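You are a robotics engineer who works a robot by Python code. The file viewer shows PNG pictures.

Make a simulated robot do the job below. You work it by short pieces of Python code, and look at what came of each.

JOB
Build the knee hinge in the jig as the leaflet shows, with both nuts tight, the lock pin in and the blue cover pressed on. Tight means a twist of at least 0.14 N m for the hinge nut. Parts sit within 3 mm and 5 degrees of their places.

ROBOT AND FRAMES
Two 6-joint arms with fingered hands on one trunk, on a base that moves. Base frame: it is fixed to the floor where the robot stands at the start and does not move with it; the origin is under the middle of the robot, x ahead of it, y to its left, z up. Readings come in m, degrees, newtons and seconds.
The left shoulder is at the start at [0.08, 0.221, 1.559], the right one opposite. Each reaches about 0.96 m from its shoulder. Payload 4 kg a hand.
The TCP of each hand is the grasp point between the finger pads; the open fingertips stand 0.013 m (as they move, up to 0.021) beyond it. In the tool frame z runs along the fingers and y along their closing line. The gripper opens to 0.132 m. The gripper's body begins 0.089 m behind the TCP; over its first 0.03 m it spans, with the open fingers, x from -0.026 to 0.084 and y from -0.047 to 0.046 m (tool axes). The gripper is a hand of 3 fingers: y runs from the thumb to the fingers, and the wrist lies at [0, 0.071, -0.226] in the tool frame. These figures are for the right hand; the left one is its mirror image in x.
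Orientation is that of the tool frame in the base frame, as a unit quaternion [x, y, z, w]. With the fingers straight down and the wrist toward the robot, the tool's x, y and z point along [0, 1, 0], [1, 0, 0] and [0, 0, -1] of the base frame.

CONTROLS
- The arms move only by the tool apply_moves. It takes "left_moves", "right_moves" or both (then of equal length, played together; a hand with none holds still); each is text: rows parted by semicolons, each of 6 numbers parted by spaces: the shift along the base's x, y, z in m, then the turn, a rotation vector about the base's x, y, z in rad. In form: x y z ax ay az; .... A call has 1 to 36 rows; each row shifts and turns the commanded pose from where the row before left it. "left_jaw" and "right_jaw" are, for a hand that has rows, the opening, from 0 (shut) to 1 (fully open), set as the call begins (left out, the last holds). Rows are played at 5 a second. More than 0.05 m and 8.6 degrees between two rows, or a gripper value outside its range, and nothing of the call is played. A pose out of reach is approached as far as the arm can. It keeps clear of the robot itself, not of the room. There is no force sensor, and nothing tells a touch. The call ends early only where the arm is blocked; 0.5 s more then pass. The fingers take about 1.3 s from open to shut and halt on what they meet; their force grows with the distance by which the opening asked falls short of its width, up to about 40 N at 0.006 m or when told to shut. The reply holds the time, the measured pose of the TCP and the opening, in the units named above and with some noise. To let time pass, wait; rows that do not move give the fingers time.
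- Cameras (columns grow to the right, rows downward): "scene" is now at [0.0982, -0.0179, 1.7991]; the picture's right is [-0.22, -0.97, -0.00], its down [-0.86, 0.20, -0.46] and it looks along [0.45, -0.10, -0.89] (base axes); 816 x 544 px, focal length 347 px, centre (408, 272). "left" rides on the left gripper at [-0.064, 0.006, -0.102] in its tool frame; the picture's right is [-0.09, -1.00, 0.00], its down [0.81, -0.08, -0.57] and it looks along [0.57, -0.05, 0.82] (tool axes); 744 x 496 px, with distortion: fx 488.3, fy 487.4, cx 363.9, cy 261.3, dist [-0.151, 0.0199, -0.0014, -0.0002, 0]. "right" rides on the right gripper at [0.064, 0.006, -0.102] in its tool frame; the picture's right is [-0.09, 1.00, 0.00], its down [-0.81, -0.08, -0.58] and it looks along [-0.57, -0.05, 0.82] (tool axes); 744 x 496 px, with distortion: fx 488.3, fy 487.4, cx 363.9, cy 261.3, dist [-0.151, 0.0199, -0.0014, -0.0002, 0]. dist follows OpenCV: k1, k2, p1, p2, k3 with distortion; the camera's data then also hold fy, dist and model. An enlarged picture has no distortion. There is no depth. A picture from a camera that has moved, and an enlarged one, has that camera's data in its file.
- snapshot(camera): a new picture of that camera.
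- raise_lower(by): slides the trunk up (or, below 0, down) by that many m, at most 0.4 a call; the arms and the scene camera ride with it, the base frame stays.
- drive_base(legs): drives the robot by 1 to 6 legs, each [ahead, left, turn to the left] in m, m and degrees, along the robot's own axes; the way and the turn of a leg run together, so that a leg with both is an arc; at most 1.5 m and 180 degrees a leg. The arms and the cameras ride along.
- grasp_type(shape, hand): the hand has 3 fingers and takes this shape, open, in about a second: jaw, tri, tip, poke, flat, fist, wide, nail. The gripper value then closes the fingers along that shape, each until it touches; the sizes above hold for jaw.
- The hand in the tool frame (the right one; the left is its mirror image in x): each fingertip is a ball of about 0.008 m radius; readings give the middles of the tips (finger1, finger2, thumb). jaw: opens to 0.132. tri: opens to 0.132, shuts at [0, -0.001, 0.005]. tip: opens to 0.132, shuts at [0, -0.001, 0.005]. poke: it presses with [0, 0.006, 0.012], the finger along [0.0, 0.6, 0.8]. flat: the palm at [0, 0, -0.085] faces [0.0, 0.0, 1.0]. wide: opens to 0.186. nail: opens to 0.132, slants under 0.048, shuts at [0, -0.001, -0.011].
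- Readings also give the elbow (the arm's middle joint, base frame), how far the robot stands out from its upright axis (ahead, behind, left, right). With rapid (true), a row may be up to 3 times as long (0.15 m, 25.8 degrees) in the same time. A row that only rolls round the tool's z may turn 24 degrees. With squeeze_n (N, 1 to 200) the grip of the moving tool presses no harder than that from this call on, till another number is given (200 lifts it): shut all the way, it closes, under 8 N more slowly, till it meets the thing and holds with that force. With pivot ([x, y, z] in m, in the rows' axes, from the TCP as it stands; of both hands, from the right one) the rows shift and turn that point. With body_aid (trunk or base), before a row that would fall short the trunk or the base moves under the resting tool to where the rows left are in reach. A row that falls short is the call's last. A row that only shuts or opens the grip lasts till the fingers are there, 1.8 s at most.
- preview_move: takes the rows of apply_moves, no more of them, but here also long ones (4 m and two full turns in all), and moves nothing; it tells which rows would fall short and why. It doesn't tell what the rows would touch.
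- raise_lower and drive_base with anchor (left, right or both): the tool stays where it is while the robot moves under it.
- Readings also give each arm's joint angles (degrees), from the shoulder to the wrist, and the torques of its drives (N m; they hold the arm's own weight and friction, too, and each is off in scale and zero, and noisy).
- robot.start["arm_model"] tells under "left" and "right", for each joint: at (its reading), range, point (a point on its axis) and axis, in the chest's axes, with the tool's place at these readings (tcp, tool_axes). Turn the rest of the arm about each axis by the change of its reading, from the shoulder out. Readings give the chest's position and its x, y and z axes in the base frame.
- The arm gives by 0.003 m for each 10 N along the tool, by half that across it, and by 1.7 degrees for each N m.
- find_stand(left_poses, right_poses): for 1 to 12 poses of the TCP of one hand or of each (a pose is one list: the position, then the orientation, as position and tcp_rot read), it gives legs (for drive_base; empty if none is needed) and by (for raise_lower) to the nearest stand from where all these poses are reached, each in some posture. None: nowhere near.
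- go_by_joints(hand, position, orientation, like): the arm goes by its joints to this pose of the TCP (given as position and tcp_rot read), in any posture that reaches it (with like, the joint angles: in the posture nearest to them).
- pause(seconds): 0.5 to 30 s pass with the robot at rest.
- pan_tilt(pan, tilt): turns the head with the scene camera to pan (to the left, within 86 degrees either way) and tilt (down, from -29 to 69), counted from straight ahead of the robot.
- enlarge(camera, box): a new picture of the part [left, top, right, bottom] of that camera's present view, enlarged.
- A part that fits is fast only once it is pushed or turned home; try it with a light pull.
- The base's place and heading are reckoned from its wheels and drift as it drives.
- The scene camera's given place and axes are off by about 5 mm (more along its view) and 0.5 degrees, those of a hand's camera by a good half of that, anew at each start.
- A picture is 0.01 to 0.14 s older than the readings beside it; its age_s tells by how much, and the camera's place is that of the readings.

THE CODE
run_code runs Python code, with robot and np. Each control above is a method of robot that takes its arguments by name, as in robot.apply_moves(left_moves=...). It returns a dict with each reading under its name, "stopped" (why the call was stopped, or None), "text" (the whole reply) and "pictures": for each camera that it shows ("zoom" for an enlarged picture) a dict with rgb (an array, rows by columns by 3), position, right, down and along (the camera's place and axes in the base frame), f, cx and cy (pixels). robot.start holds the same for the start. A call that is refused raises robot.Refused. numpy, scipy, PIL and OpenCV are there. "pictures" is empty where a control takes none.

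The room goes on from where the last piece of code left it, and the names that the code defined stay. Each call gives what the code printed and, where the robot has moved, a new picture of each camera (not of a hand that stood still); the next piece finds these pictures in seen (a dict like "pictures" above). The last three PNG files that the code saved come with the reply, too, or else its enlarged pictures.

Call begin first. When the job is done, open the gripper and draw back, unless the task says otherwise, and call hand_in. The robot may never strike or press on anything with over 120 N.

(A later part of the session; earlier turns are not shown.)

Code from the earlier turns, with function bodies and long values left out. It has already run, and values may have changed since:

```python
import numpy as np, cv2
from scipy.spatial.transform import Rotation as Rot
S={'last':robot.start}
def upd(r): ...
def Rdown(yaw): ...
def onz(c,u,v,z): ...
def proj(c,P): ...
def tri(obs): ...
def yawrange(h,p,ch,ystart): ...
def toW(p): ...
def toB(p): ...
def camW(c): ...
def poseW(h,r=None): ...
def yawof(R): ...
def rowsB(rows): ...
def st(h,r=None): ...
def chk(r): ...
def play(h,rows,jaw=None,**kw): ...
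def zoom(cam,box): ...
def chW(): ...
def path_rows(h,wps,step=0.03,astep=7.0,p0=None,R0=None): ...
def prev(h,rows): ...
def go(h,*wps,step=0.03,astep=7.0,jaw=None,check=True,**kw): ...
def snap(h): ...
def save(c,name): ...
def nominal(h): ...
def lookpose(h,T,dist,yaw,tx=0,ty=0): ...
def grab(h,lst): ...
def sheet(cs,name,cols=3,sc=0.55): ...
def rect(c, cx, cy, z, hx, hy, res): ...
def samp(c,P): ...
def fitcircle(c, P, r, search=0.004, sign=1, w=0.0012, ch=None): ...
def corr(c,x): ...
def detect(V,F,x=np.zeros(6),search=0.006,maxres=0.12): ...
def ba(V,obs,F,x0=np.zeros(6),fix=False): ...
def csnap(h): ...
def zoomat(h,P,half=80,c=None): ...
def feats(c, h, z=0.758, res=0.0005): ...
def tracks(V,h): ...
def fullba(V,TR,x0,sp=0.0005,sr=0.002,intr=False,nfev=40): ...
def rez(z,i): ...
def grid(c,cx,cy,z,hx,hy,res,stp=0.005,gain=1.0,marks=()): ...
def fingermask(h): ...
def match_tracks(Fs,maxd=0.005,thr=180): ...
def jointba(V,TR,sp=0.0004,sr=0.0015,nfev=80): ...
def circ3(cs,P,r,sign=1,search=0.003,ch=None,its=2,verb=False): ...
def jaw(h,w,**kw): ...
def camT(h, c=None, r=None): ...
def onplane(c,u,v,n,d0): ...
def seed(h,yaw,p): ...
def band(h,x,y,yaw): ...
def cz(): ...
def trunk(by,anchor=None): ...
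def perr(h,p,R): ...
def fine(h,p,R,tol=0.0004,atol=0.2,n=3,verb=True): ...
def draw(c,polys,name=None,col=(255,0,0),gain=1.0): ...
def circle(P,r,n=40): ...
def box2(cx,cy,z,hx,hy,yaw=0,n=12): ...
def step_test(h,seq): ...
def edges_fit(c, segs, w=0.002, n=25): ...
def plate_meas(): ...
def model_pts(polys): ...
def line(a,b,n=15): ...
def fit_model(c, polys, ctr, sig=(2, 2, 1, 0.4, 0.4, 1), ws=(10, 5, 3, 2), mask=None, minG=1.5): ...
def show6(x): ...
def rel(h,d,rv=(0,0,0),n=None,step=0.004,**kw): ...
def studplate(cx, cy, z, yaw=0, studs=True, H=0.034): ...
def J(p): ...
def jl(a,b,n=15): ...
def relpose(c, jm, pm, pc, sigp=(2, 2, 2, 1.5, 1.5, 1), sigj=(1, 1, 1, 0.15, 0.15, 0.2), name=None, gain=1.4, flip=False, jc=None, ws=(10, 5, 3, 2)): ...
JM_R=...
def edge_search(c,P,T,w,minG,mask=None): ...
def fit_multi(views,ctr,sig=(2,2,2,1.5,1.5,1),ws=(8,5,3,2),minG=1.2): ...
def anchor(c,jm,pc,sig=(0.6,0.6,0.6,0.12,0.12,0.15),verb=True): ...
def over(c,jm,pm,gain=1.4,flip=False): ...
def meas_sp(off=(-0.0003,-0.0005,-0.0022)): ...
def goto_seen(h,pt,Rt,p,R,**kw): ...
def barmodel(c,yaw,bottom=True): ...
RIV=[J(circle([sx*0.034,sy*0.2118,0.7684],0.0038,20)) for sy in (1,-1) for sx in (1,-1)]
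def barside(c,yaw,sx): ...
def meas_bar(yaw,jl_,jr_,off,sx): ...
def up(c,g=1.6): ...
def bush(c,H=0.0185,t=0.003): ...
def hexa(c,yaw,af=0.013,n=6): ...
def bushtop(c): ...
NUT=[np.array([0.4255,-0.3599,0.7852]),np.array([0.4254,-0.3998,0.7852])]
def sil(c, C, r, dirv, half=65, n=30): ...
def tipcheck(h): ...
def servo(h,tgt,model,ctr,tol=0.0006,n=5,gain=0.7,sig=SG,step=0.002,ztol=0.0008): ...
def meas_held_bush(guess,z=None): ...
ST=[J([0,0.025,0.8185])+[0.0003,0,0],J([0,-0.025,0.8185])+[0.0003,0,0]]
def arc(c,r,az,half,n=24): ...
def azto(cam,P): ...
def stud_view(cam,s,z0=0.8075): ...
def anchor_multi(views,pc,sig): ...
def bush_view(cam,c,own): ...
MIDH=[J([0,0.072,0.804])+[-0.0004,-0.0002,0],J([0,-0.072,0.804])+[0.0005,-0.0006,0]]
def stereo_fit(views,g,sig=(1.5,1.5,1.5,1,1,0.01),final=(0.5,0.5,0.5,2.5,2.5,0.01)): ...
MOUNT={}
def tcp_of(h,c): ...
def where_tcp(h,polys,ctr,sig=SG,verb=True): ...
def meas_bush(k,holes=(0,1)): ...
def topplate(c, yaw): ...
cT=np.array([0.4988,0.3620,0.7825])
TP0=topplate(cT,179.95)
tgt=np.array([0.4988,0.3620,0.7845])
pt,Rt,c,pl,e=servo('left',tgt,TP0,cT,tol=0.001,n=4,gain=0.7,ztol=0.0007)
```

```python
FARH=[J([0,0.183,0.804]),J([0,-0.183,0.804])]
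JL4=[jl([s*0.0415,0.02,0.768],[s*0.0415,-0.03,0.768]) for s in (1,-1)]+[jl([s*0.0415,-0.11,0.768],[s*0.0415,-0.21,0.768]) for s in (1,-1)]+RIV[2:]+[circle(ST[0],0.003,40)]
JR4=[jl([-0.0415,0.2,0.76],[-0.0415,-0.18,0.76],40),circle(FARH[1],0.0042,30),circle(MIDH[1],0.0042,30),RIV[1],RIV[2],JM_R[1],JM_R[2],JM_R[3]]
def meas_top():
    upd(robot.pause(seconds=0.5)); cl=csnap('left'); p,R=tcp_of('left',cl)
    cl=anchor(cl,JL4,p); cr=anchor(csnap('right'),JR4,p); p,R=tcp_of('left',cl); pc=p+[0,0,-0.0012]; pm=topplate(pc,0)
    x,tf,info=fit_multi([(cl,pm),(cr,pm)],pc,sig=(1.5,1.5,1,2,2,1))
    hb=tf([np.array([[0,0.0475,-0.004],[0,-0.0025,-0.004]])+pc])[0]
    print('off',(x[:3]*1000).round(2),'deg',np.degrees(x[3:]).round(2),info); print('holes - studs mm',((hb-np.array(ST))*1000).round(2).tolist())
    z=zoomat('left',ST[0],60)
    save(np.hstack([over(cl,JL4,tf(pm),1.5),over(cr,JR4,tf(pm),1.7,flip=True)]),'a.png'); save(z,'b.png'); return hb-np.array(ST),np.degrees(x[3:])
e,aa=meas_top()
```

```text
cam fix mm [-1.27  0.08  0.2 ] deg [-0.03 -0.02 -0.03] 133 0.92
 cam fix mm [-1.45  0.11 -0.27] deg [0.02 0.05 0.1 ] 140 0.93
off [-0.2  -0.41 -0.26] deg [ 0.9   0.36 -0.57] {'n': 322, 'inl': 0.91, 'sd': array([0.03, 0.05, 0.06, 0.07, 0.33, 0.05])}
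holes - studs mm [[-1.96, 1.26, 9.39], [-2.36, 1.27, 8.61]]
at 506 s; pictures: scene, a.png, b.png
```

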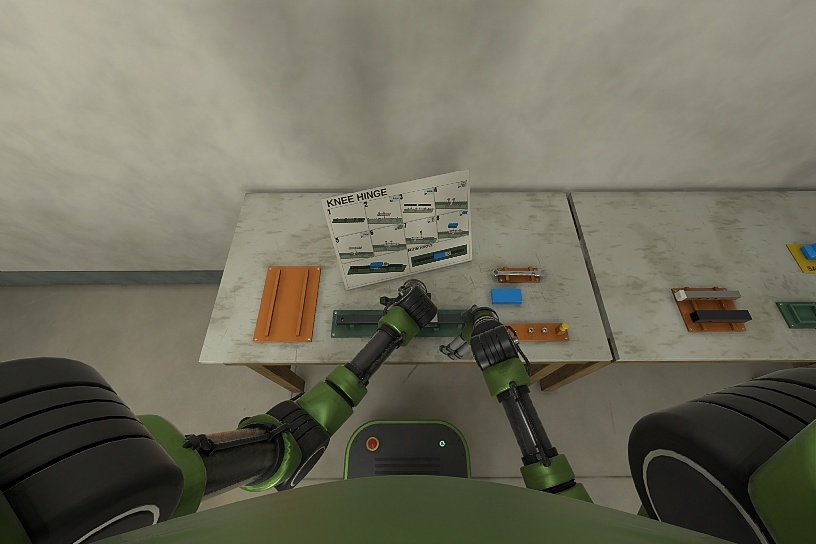

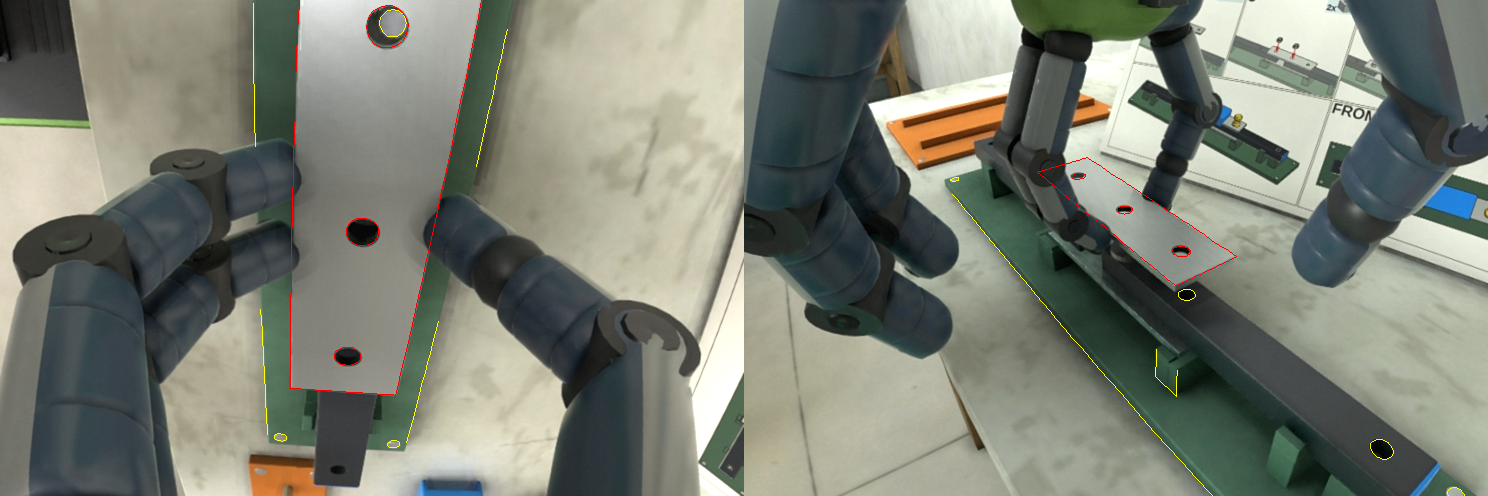

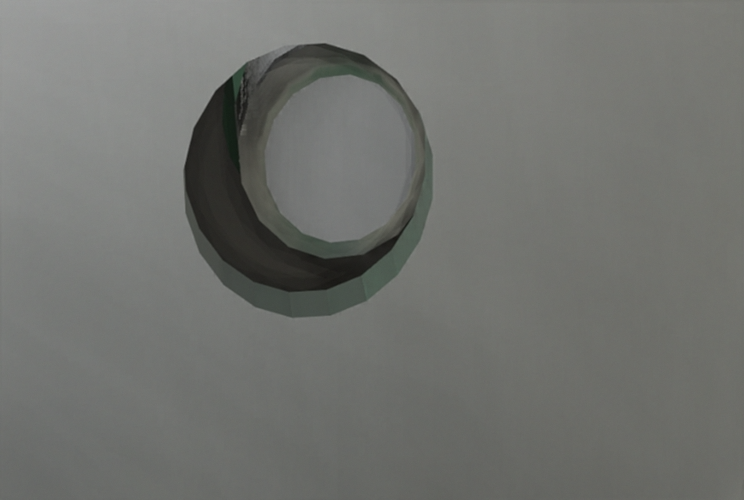

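```python
rel('left',[0.0023,-0.0012,-0.0065],[-0.8,0,0.4],n=10)
e,aa=meas_top()
for i in range(3):
    m=e.mean(0)
    if np.abs(e[:,:2]).max()<0.0006: break
    rel('left',[-m[0]*0.8,-m[1]*0.8,0],n=3); e,aa=meas_top()
```

```text
cam fix mm [-0.28 -0.    0.04] deg [ 0.02 -0.02  0.02] 133 0.95
 cam fix mm [-1.34  0.18 -0.43] deg [0.02 0.04 0.11] 140 0.81
off [-0.21 -0.4  -0.21] deg [ 0.51  0.54 -0.06] {'n': 330, 'inl': 0.89, 'sd': array([0.03, 0.05, 0.06, 0.07, 0.33, 0.05])}
holes - studs mm [[0.49, 0.8, 1.68], [0.53, 0.8, 1.24]]
 cam fix mm [-0.27 -0.05 -0.08] deg [ 0.01 -0.03  0.01] 133 0.97
 cam fix mm [-1.32  0.19 -0.47] deg [0.01 0.05 0.11] 137 0.82
off [-0.21 -0.42 -0.24] deg [ 0.5   0.51 -0.05] {'n': 327, 'inl': 0.91, 'sd': array([0.03, 0.05, 0.06, 0.07, 0.33, 0.05])}
holes - studs mm [[0.19, 0.25, 1.78], [0.24, 0.25, 1.34]]
at 510 s; pictures: scene, left, a.png, b.png
```

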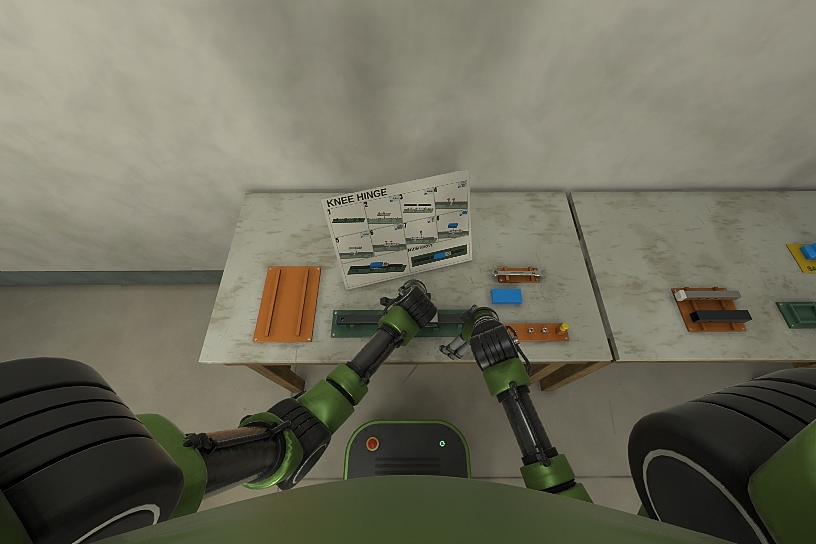

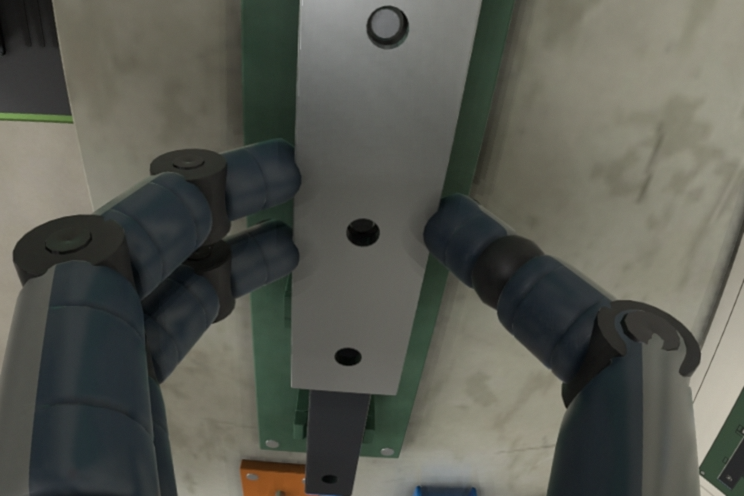

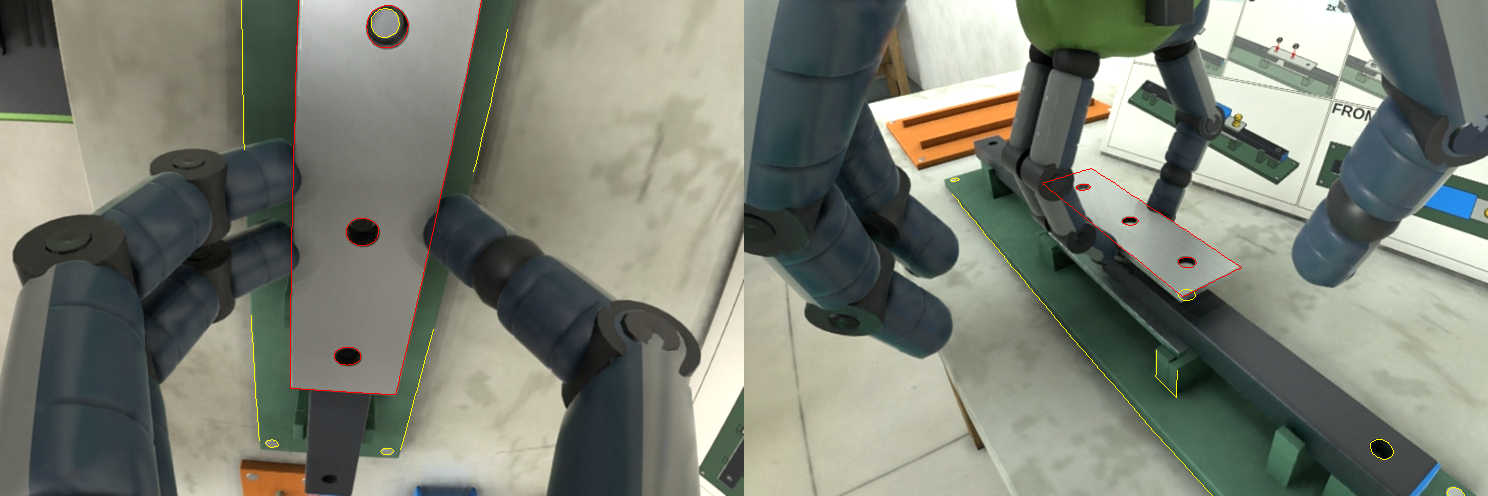

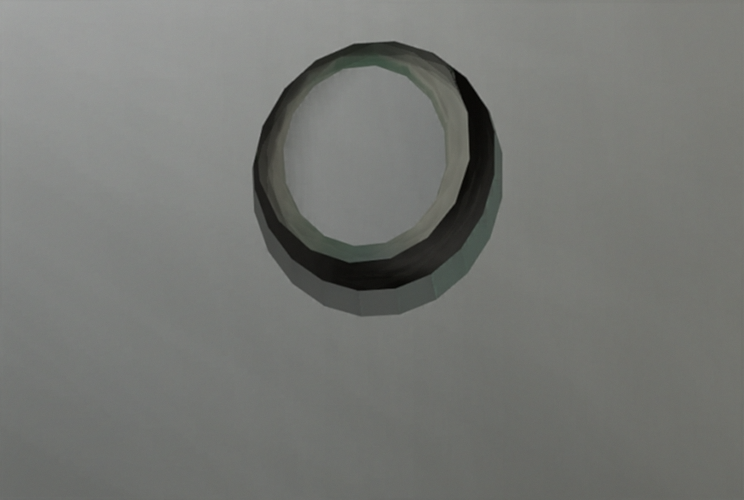

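```python
rel('left',[-0.0001,-0.0002,-0.007],step=0.001); e,aa=meas_top()
if e[:,2].max()<-0.004 and abs(aa[0])<1.5:
    m=e.mean(0); rel('left',[-m[0]*0.5,-m[1]*0.5,-0.0113-m[2]],step=0.001); e,aa=meas_top()
```

```text
cam fix mm [-0.14  0.01 -0.02] deg [-0.05 -0.04 -0.09] 133 0.94
 cam fix mm [-1.28  0.19 -0.58] deg [0.02 0.05 0.12] 127 0.83
off [-0.22 -0.3  -0.13] deg [ 0.46  0.15 -0.06] {'n': 330, 'inl': 0.89, 'sd': array([0.03, 0.05, 0.07, 0.07, 0.33, 0.05])}
holes - studs mm [[0.06, 0.41, -4.57], [0.1, 0.41, -4.97]]
 cam fix mm [-0.36 -0.02 -0.53] deg [-0.02 -0.07 -0.03] 132 0.93
 cam fix mm [-1.47  0.14 -0.18] deg [0.02 0.02 0.1 ] 131 0.84
off [-0.2  -0.66 -0.6 ] deg [ 0.42  0.31 -0.08] {'n': 325, 'inl': 0.83, 'sd': array([0.04, 0.05, 0.07, 0.07, 0.34, 0.05])}
holes - studs mm [[-0.13, -0.27, -10.92], [-0.1, -0.27, -11.29]]
at 515 s; pictures: scene, left, a.png, b.png
```

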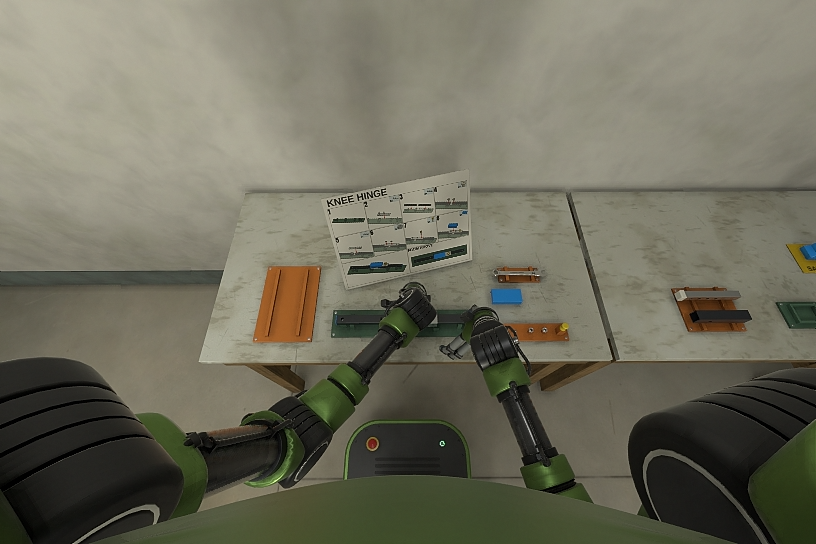

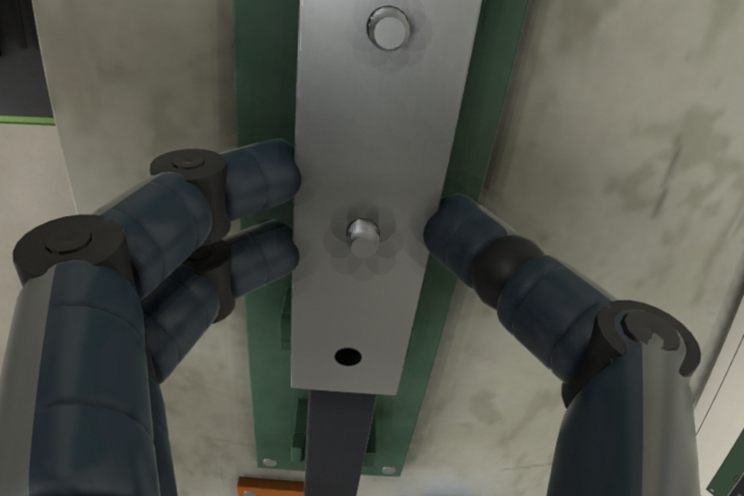

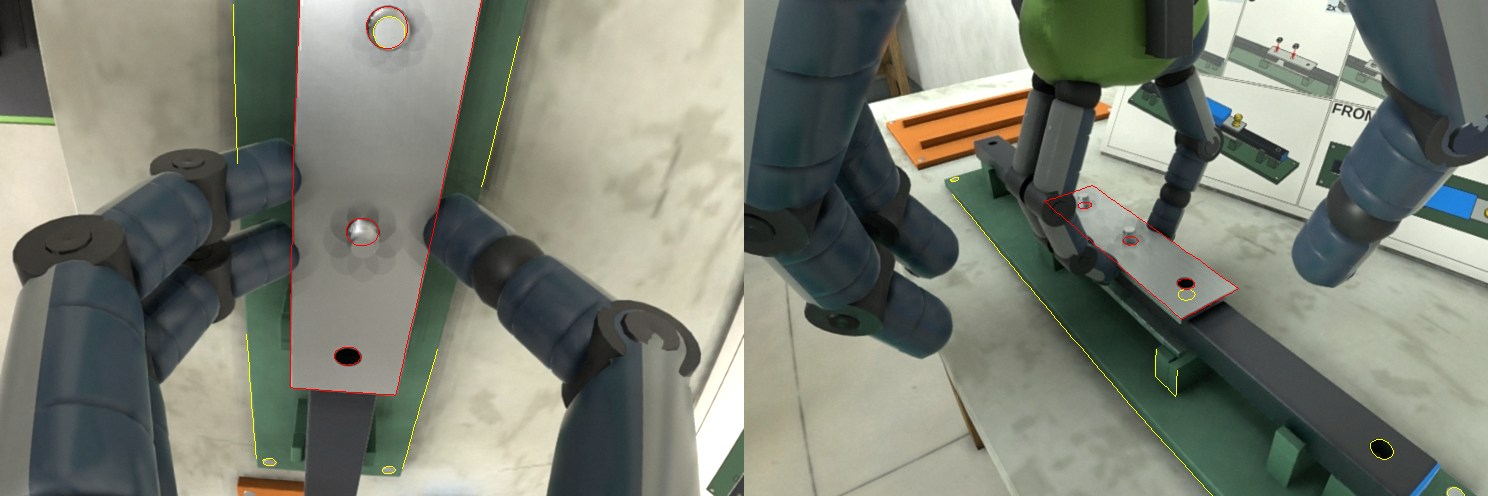

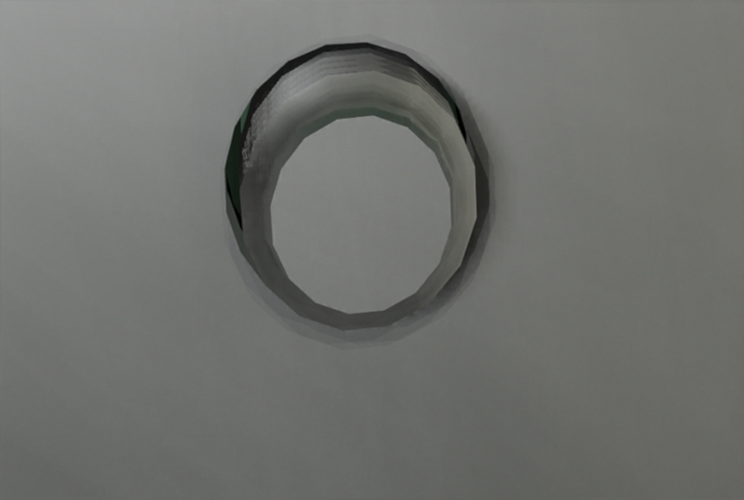

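```python
r=jaw('left',0.04); r=jaw('left',0.055); rel('left',[0,0,0.04],step=0.005)
go('right',([0.33,-0.27,0.92],130))
LH=J([0,-0.072,0.811])
go('left',([0.456,LH[1]-0.064,0.855],-180),step=0.02)
upd(robot.pause(seconds=0.5)); c=csnap('left'); print(c['position'],proj(c,LH))
z=zoomat('left',LH,60); save(grid(z,LH[0],LH[1],0.811,0.01,0.01,0.00003,gain=2.5),'a.png')
```

```text
[ 0.4488 -0.0712  0.9585] [388.1915 -65.7247]
at 523 s; pictures: scene, right, left, a.png
```

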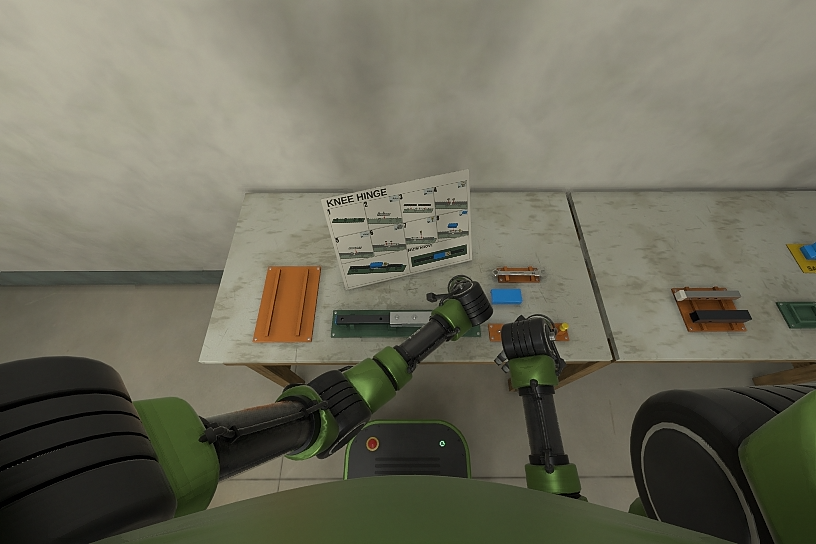

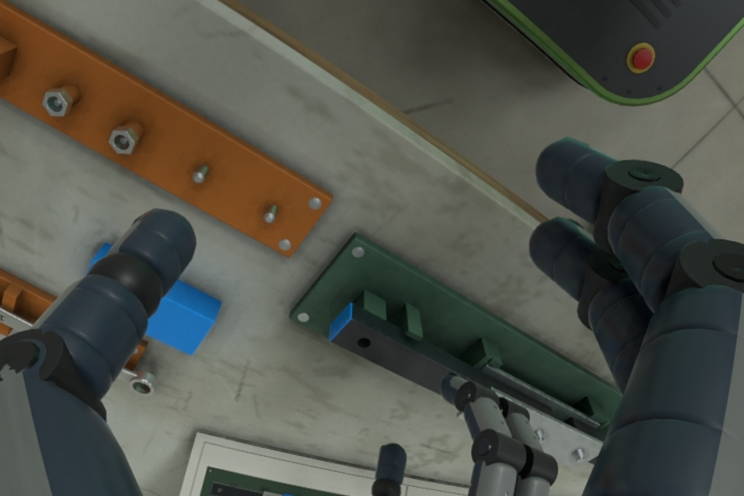

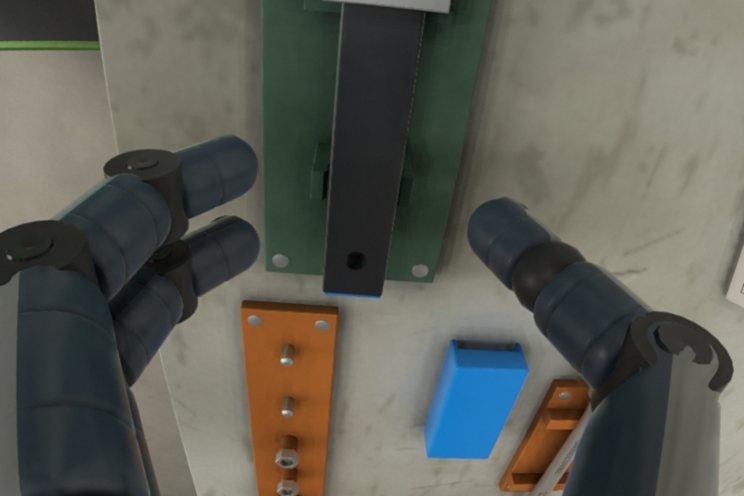

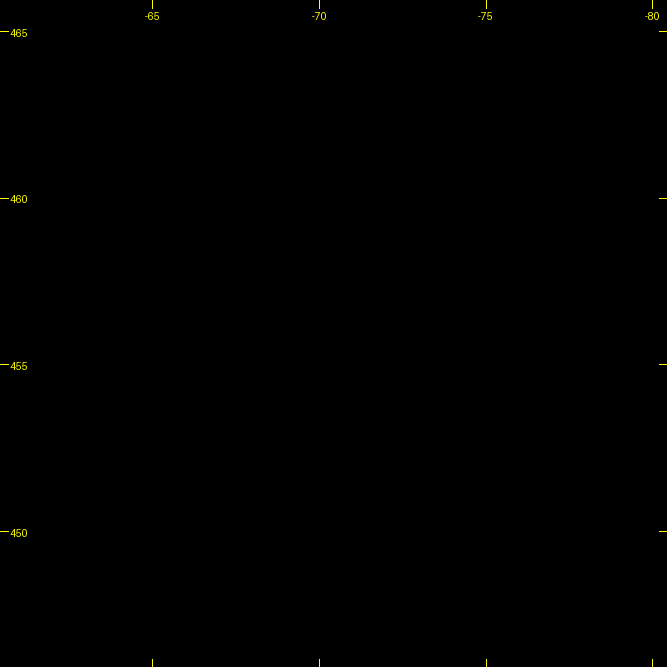

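```python
def campose(h,C,yaw,ty,tx=0):
    R=Rdown(yaw)@Rot.from_euler('xy',[tx,ty],degrees=True).as_matrix(); return np.array(C)-R@MOUNT[h][0],R
p,R=campose('left',LH+[0,0,0.17],-180,-18); print(p)
go('left',(p,R),step=0.02)
upd(robot.pause(seconds=0.5)); c=csnap('left'); print(c['position'],proj(c,LH))
z=zoomat('left',LH,60); save(grid(z,LH[0],LH[1],0.811,0.01,0.01,0.00003,gain=2.5),'a.png')
```

```text
[ 0.4624 -0.0983  0.862 ]
[ 0.4547 -0.0706  0.98  ] [351.0878 110.0671]
at 525 s; pictures: scene, left, a.png
```

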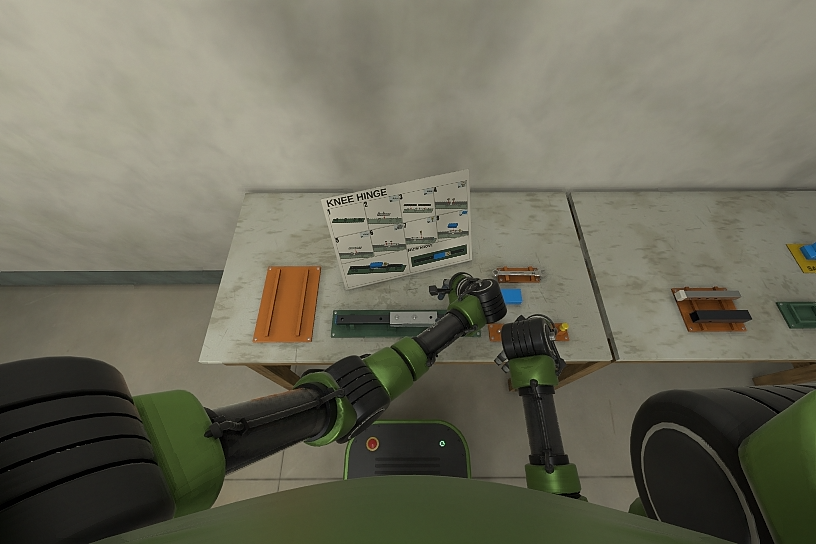

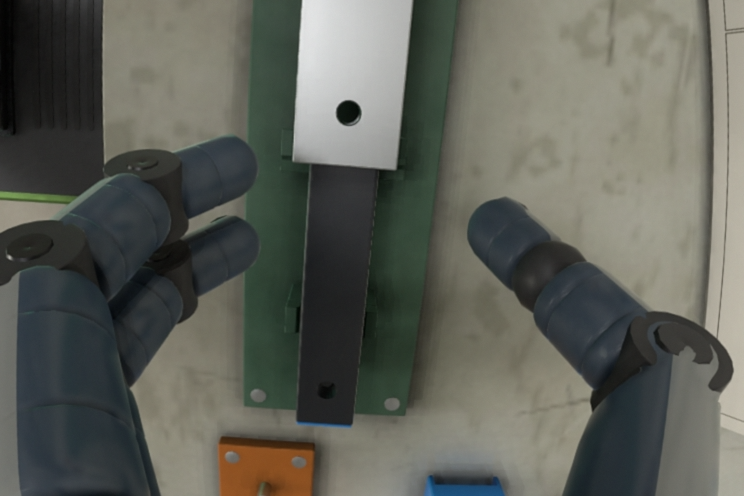

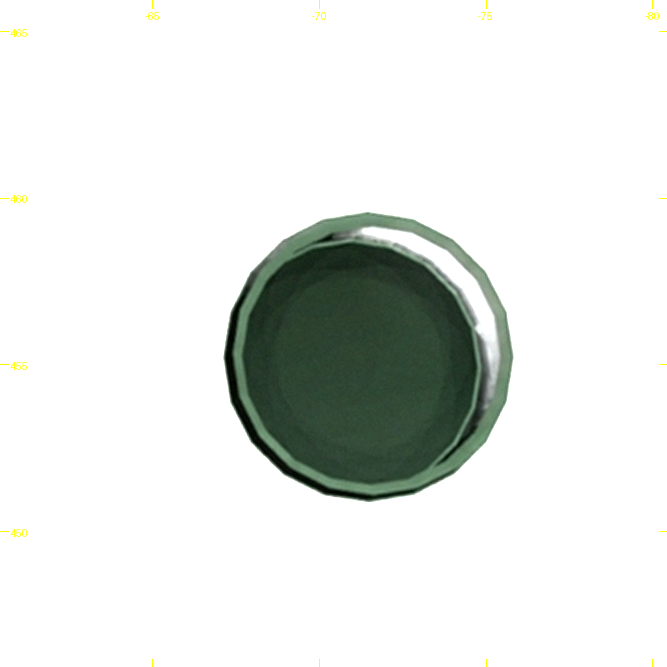

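```python
go('left',([0.44,0.0,0.89],-170),([0.39,0.14,0.89],-155))
OBS=lookpose('left',[0.456,0.02,0.822],0.26,-155,0,36)
go('left',OBS); jaw('left',0.08)
go('right',([0.42,-0.15,0.88],170),([0.456,0.0,0.85],205)); st('right')
if not S['ok']: go('right',([0.42,-0.15,0.88],170),([0.456,0.0,0.85],198)); st('right')
ims=[]; ZS={}
for shp in ('jaw','nail'):
    upd(robot.grasp_type(shape=shp,hand='right'))
    for w in (0.008,0.0):
        r=jaw('right',w); r=upd(robot.pause(seconds=0.5)); print(shp,w,r['right_width'],r['right_fingertips'])
        p,R=poseW('right'); z=zoomat('left',p+[0,0,0.0],70); ZS[shp,w]=(z,tcp_of('right',csnap('right')),r['right_fingertips']); ims.append(up(z,1.5))
save(np.vstack([np.hstack(ims[:2]),np.hstack(ims[2:])]),'a.png')
```

```text
right p [0.4551 0.0003 0.85  ] yaw -155.3 z [ 0.003  0.001 -1.   ] w 0.0888 q [-31.9, -1.9, 0.0, 88.4, -6.1, -46.6, -170.6] t 533.3
jaw 0.008 0.0083 [[0.0115, 0.0121, 0.0048], [-0.0113, 0.0126, 0.0047], [-0.0001, -0.0131, 0.0038]]
jaw 0.0 0.0002 [[0.0123, 0.0044, 0.0049], [-0.012, 0.0052, 0.0055], [0.0001, -0.004, 0.0036]]
nail 0.008 0.0082 [[0.0117, 0.0113, -0.011], [-0.0119, 0.0123, -0.0116], [0.0003, -0.0136, -0.0121]]
nail 0.0 0.0002 [[0.0125, 0.0052, -0.0109], [-0.0119, 0.0046, -0.011], [-0.0003, -0.0055, -0.0131]]
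at 544 s; pictures: scene, right, left, a.png
```

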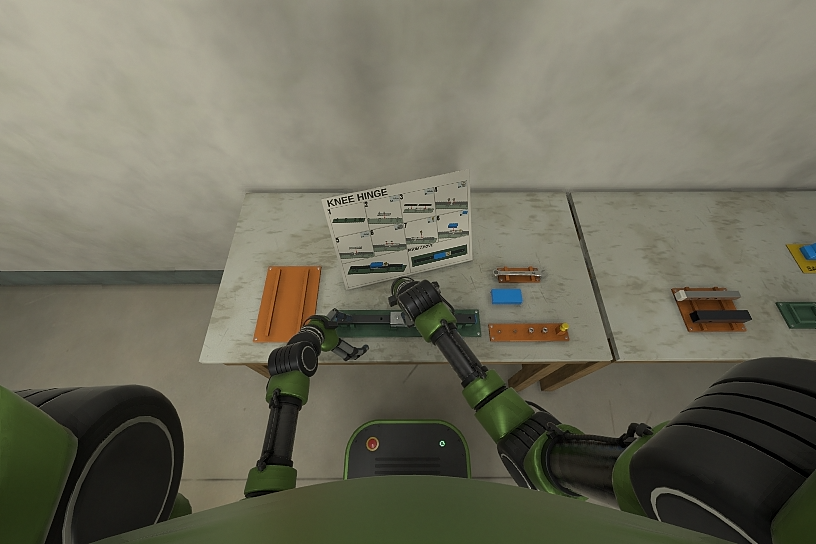

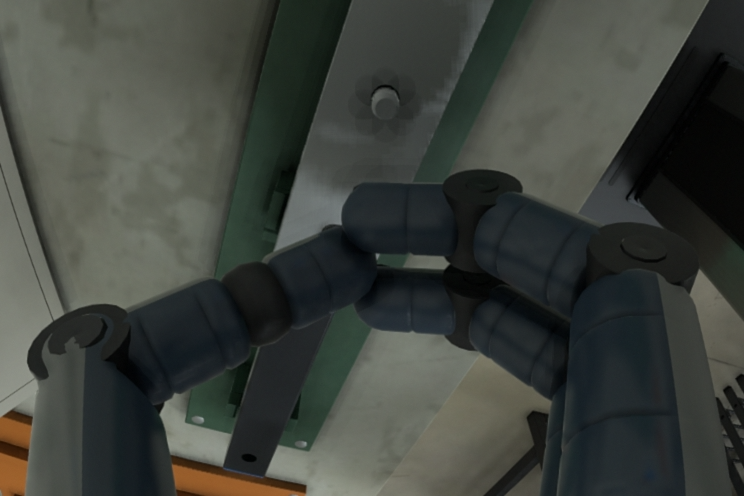

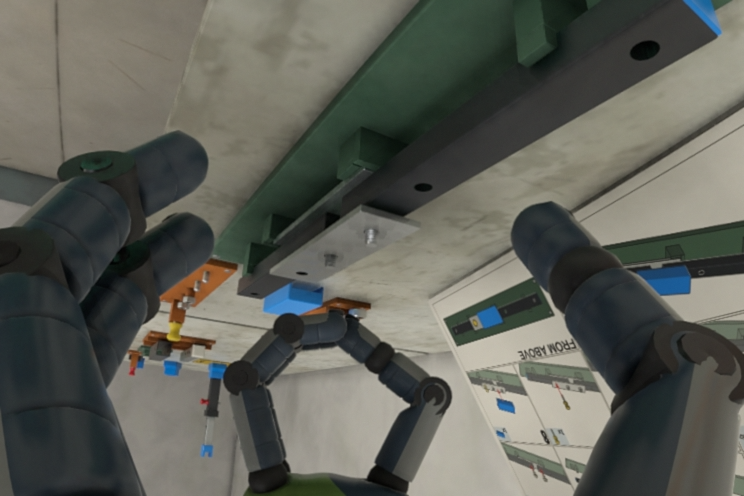

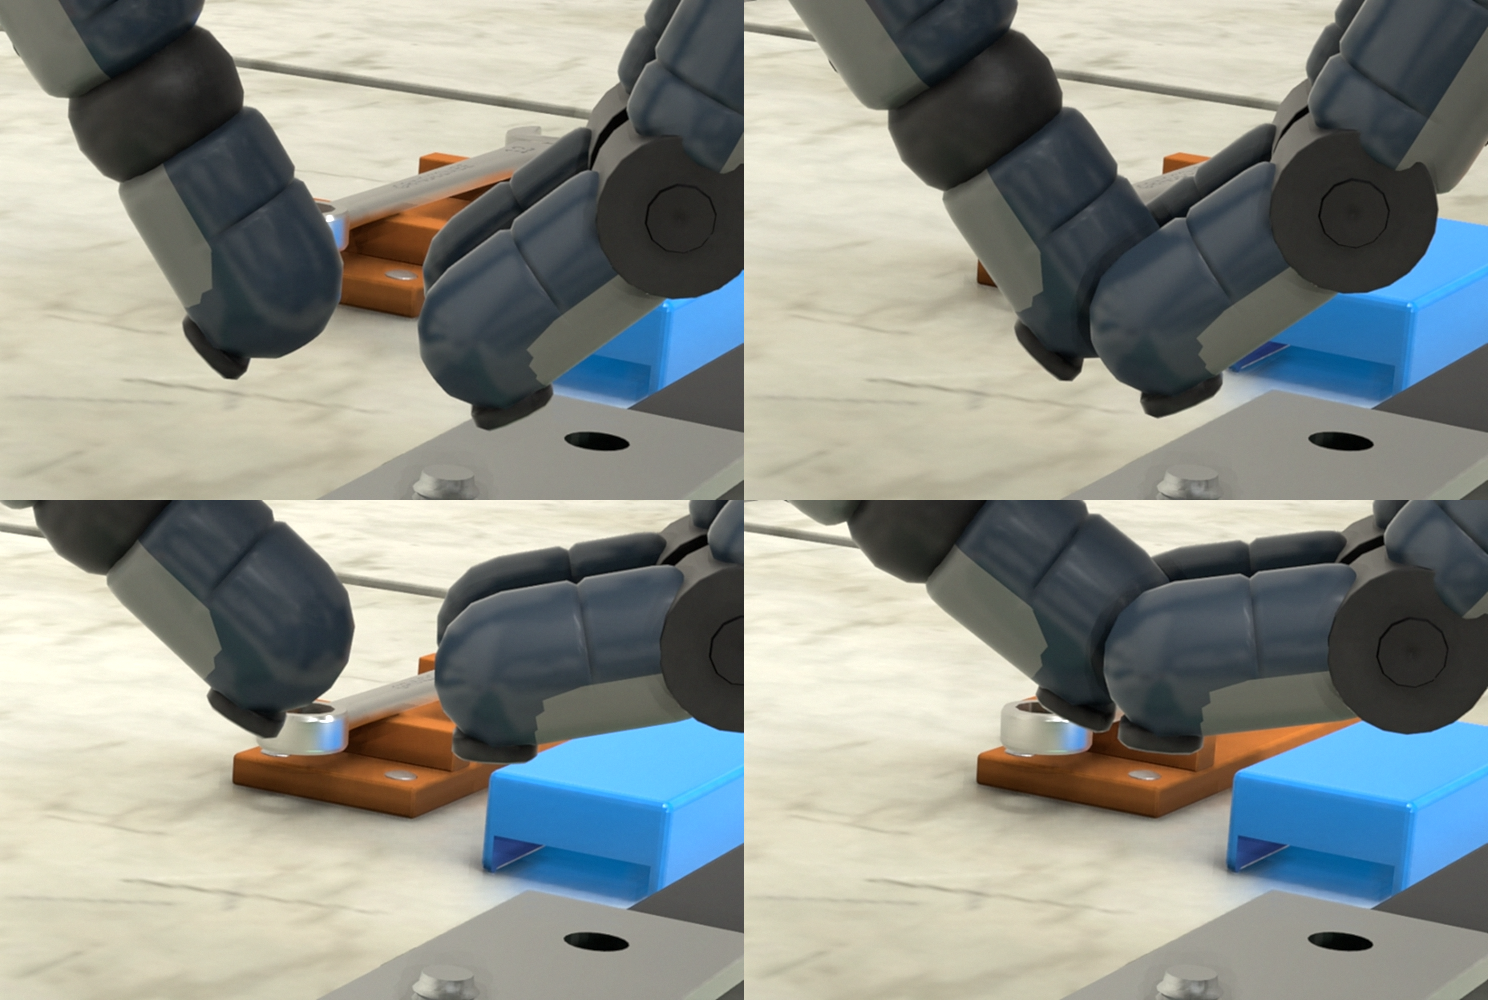

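```python
upd(robot.grasp_type(shape='jaw',hand='right')); jaw('right',0.018)
YN=149; RN=Rdown(YN); NIH=np.array([0.0003,0.0028,0.003])
def nuttop(c,yaw): return [hexa(c,yaw,n=8),circle(c,0.0043,30)]
tgt=NUT[0]-RN@NIH
go('right',([0.45,-0.1,0.87],YN),(tgt+[0,0,0.07],YN),step=0.025); go('right',(tgt+[0,0,0.02],YN),step=0.006)
NM=nuttop(NUT[0],30)+nuttop(NUT[1],30)
pt,Rt,c,pl=where_tcp('right',NM,NUT[0])
for k in (0,1):
    z=zoomat('right',NUT[k],70); x,tf,info=fit_multi([(z,nuttop(NUT[k],30))],NUT[k],sig=(1,1,0.1,0.01,0.01,5)); print(k,show6(x),info); draw(z,tf(nuttop(NUT[k],30)),'n%d.png'%k,gain=1.3)
```

```text
read [ 0.4287 -0.3621  0.8083] cam [ 0.4281 -0.3611  0.8084] seen [ 0.4283 -0.3606  0.8081] yaw 148.92 z [-0.001  0.004 -1.   ]
0 mm [-0.08 -0.2   0.03] deg [ 0.   -0.   -0.11] {'n': 71, 'inl': 0.94, 'sd': array([0.04, 0.05, 0.1 , 0.01, 0.01, 0.65])}
1 mm [-0.08 -0.29  0.03] deg [ 0.   -0.   -0.19] {'n': 71, 'inl': 0.89, 'sd': array([0.04, 0.03, 0.1 , 0.01, 0.01, 0.56])}
at 555 s; pictures: scene, right, n0.png, n1.png
```

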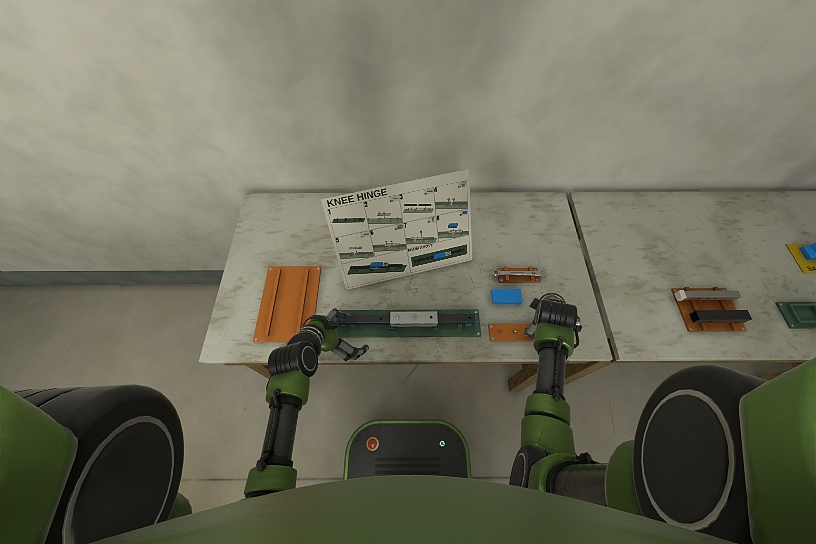

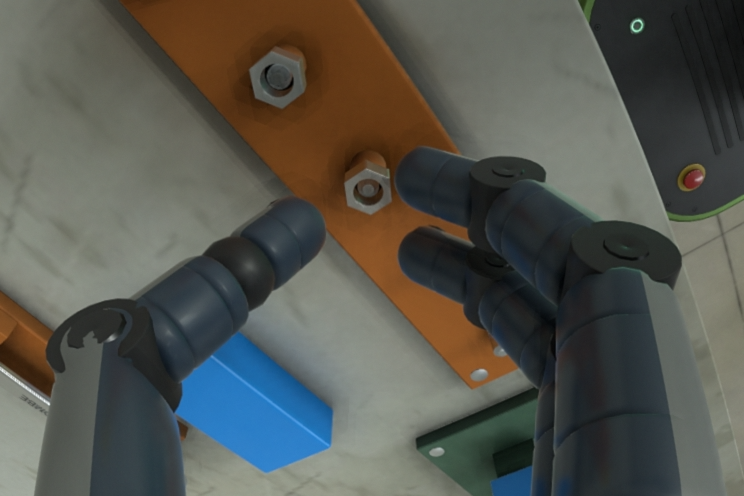

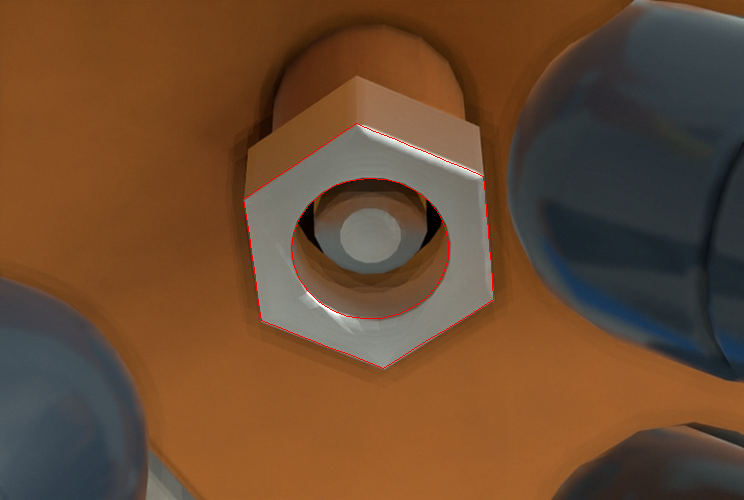

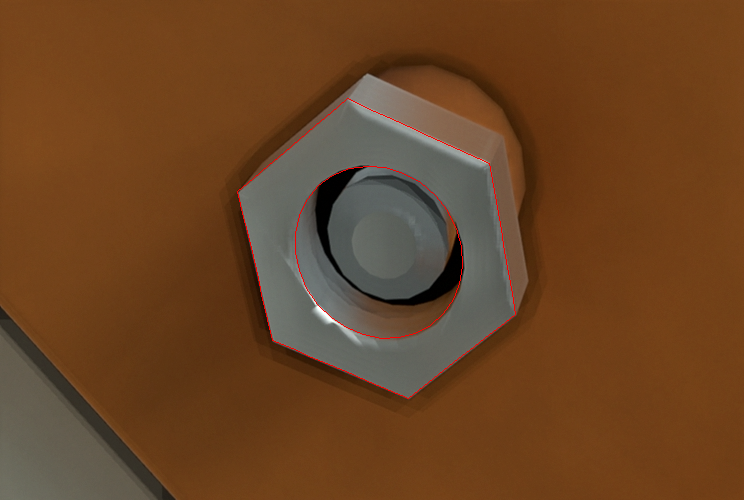

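```python
NIH=np.array([0.0004,0.0025,0.0028]); tgt=NUT[0]-RN@NIH
pt,Rt,c,pl,e=servo('right',tgt,NM,NUT[0],tol=0.0005,n=6,gain=0.7,ztol=0.0007)
def held_nut(yaw,g=None):
    c=csnap('right'); p,R=tcp_of('right',c); g=p+R@NIH; z=zoomat('right',g,70,c); m=nuttop(g,yaw)
    x,tf,info=fit_multi([(z,m)],g,sig=(1.5,1.5,0.7,5,5,6),ws=(10,7,5,3,2))
    print('in tool mm',(R.T@(g+x[:3]-p)*1000).round(2),'tilt/turn',np.degrees(x[3:]).round(1),info); return draw(z,tf(m),gain=1.6)
if np.linalg.norm(e)<0.0012:
    r=jaw('right',0.011,squeeze_n=5); r=jaw('right',0,squeeze_n=5); print(r['right_width'],r['right_fingertips'])
    upd(robot.pause(seconds=0.5)); save(held_nut(30),'a.png')
```

```text
read [ 0.4285 -0.3622  0.8086] cam [ 0.4279 -0.3612  0.8087] seen [ 0.4281 -0.3607  0.8085] yaw 148.93 z [-0.001  0.004 -1.   ]
read [ 0.4285 -0.3609  0.7885] cam [ 0.4279 -0.3617  0.788 ] seen [ 0.4278 -0.3607  0.7882] yaw 148.91 z [-0.002  0.003 -1.   ]
left over mm [ 0.02 -0.12 -0.15]
0.0029 [[0.0117, 0.0072, 0.0048], [-0.0126, 0.0088, 0.0046], [0.0004, -0.0109, 0.0039]]
in tool mm [0.25 3.93 2.34] tilt/turn [-2.9 -1.2 -0.3] {'n': 67, 'inl': 0.85, 'sd': array([0.15, 0.22, 0.43, 0.78, 0.85, 0.83])}
at 561 s; pictures: scene, right, a.png
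```

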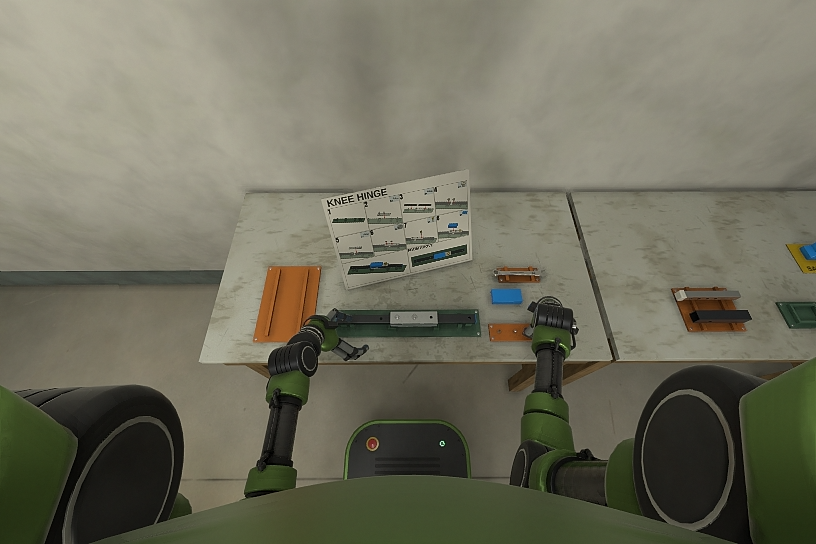

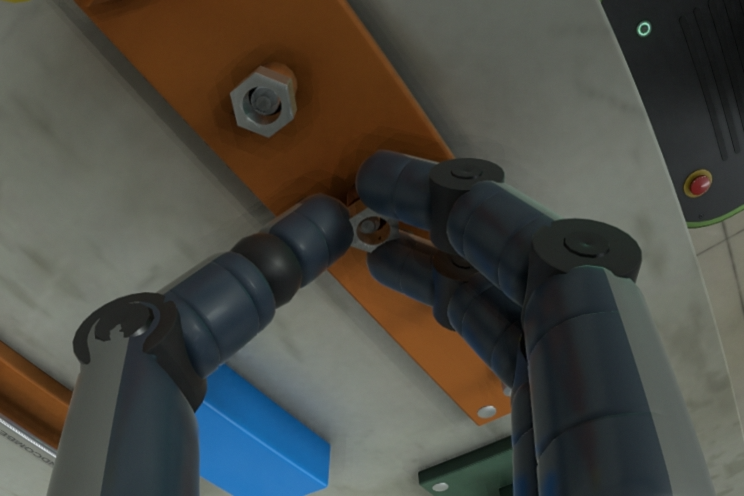

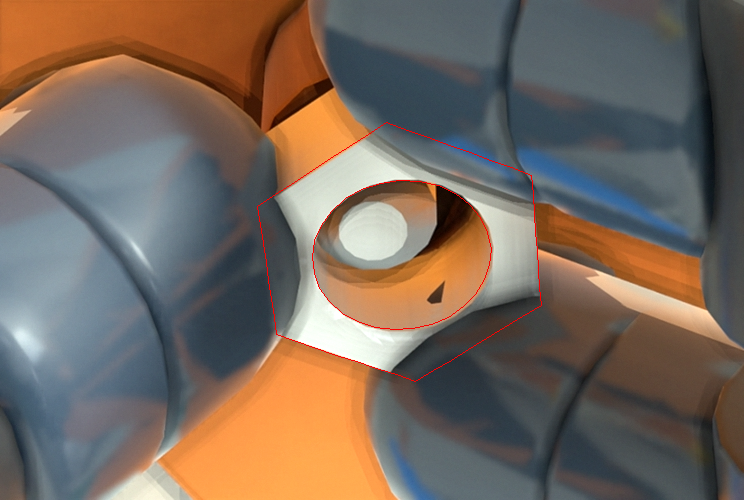

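```python
rel('right',-RN[:,1]*0.0008+[0,0,0.002],n=3); rel('right',[0,0,0.01],step=0.0015)
upd(robot.pause(seconds=0.5)); im=held_nut(30); print(S['last']['right_width'],S['last']['right_fingertips'])
rel('right',[0,0,0.055],step=0.008)
NIH=np.array([0.0003,0.0039,0.0026]); YS=197; RS=Rdown(YS)
go('right',([0.44,-0.17,0.857],YN),(ST[0]+[0,0,0.035]-RS@NIH,YS),step=0.02,astep=5)
trunk(1.52-cz(),'both'); print(cz())
go('right',(ST[0]+[0,0,0.017]-RS@NIH,YS),step=0.003); st('right')
upd(robot.pause(seconds=0.5)); zl=zoomat('left',ST[0]+[0,0,0.005],62); save(np.hstack([im,held_nut(YS-120),up(zl,1.5)]),'a.png')
```

```text
in tool mm [-0.    2.14  2.99] tilt/turn [-13.4   2.1  -4.9] {'n': 56, 'inl': 0.57, 'sd': array([0.19, 0.25, 0.5 , 0.69, 0.74, 0.88])}
0.0018 [[0.0124, 0.007, 0.005], [-0.0117, 0.0082, 0.0055], [0.0003, -0.0101, 0.0043]]
1.5189
right p [0.4595 0.0283 0.838 ] yaw -163.2 z [ 0.005 -0.003 -1.   ] w 0.0019 q [-36.8, 1.8, 0.0, 81.0, -18.0, -45.7, -152.2] t 573.6
in tool mm [-0.15  4.34  2.67] tilt/turn [-1.7 -1.4  2.3] {'n': 62, 'inl': 0.55, 'sd': array([0.08, 0.29, 0.48, 0.82, 1.12, 0.87])}
at 574 s; pictures: scene, right
```

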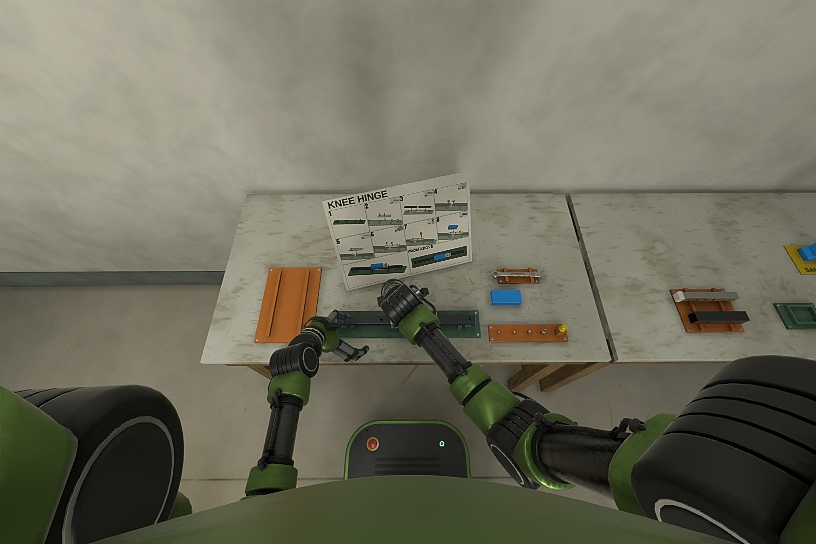

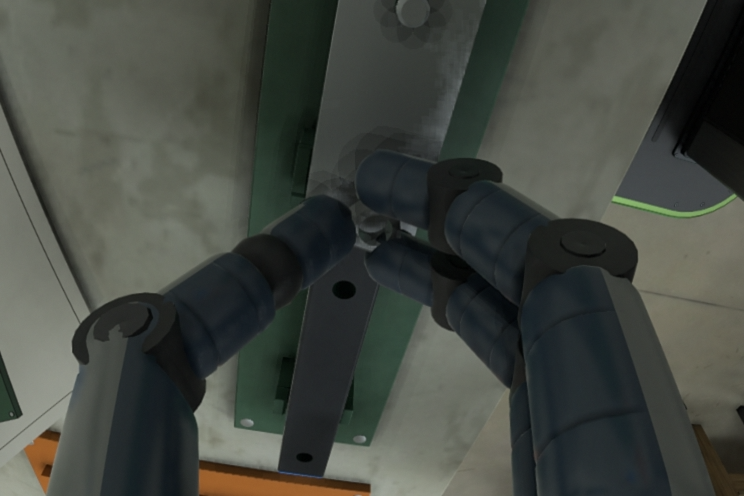

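```python
save(np.hstack([im,held_nut(YS-120)]),'a.png'); save(up(zl,1.5),'b.png')
```

```text
in tool mm [0.01 4.36 2.48] tilt/turn [-1.6 -2.3  1.6] {'n': 61, 'inl': 0.59, 'sd': array([0.08, 0.29, 0.49, 0.83, 1.09, 1.03])}
at 574 s; pictures: a.png, b.png
```

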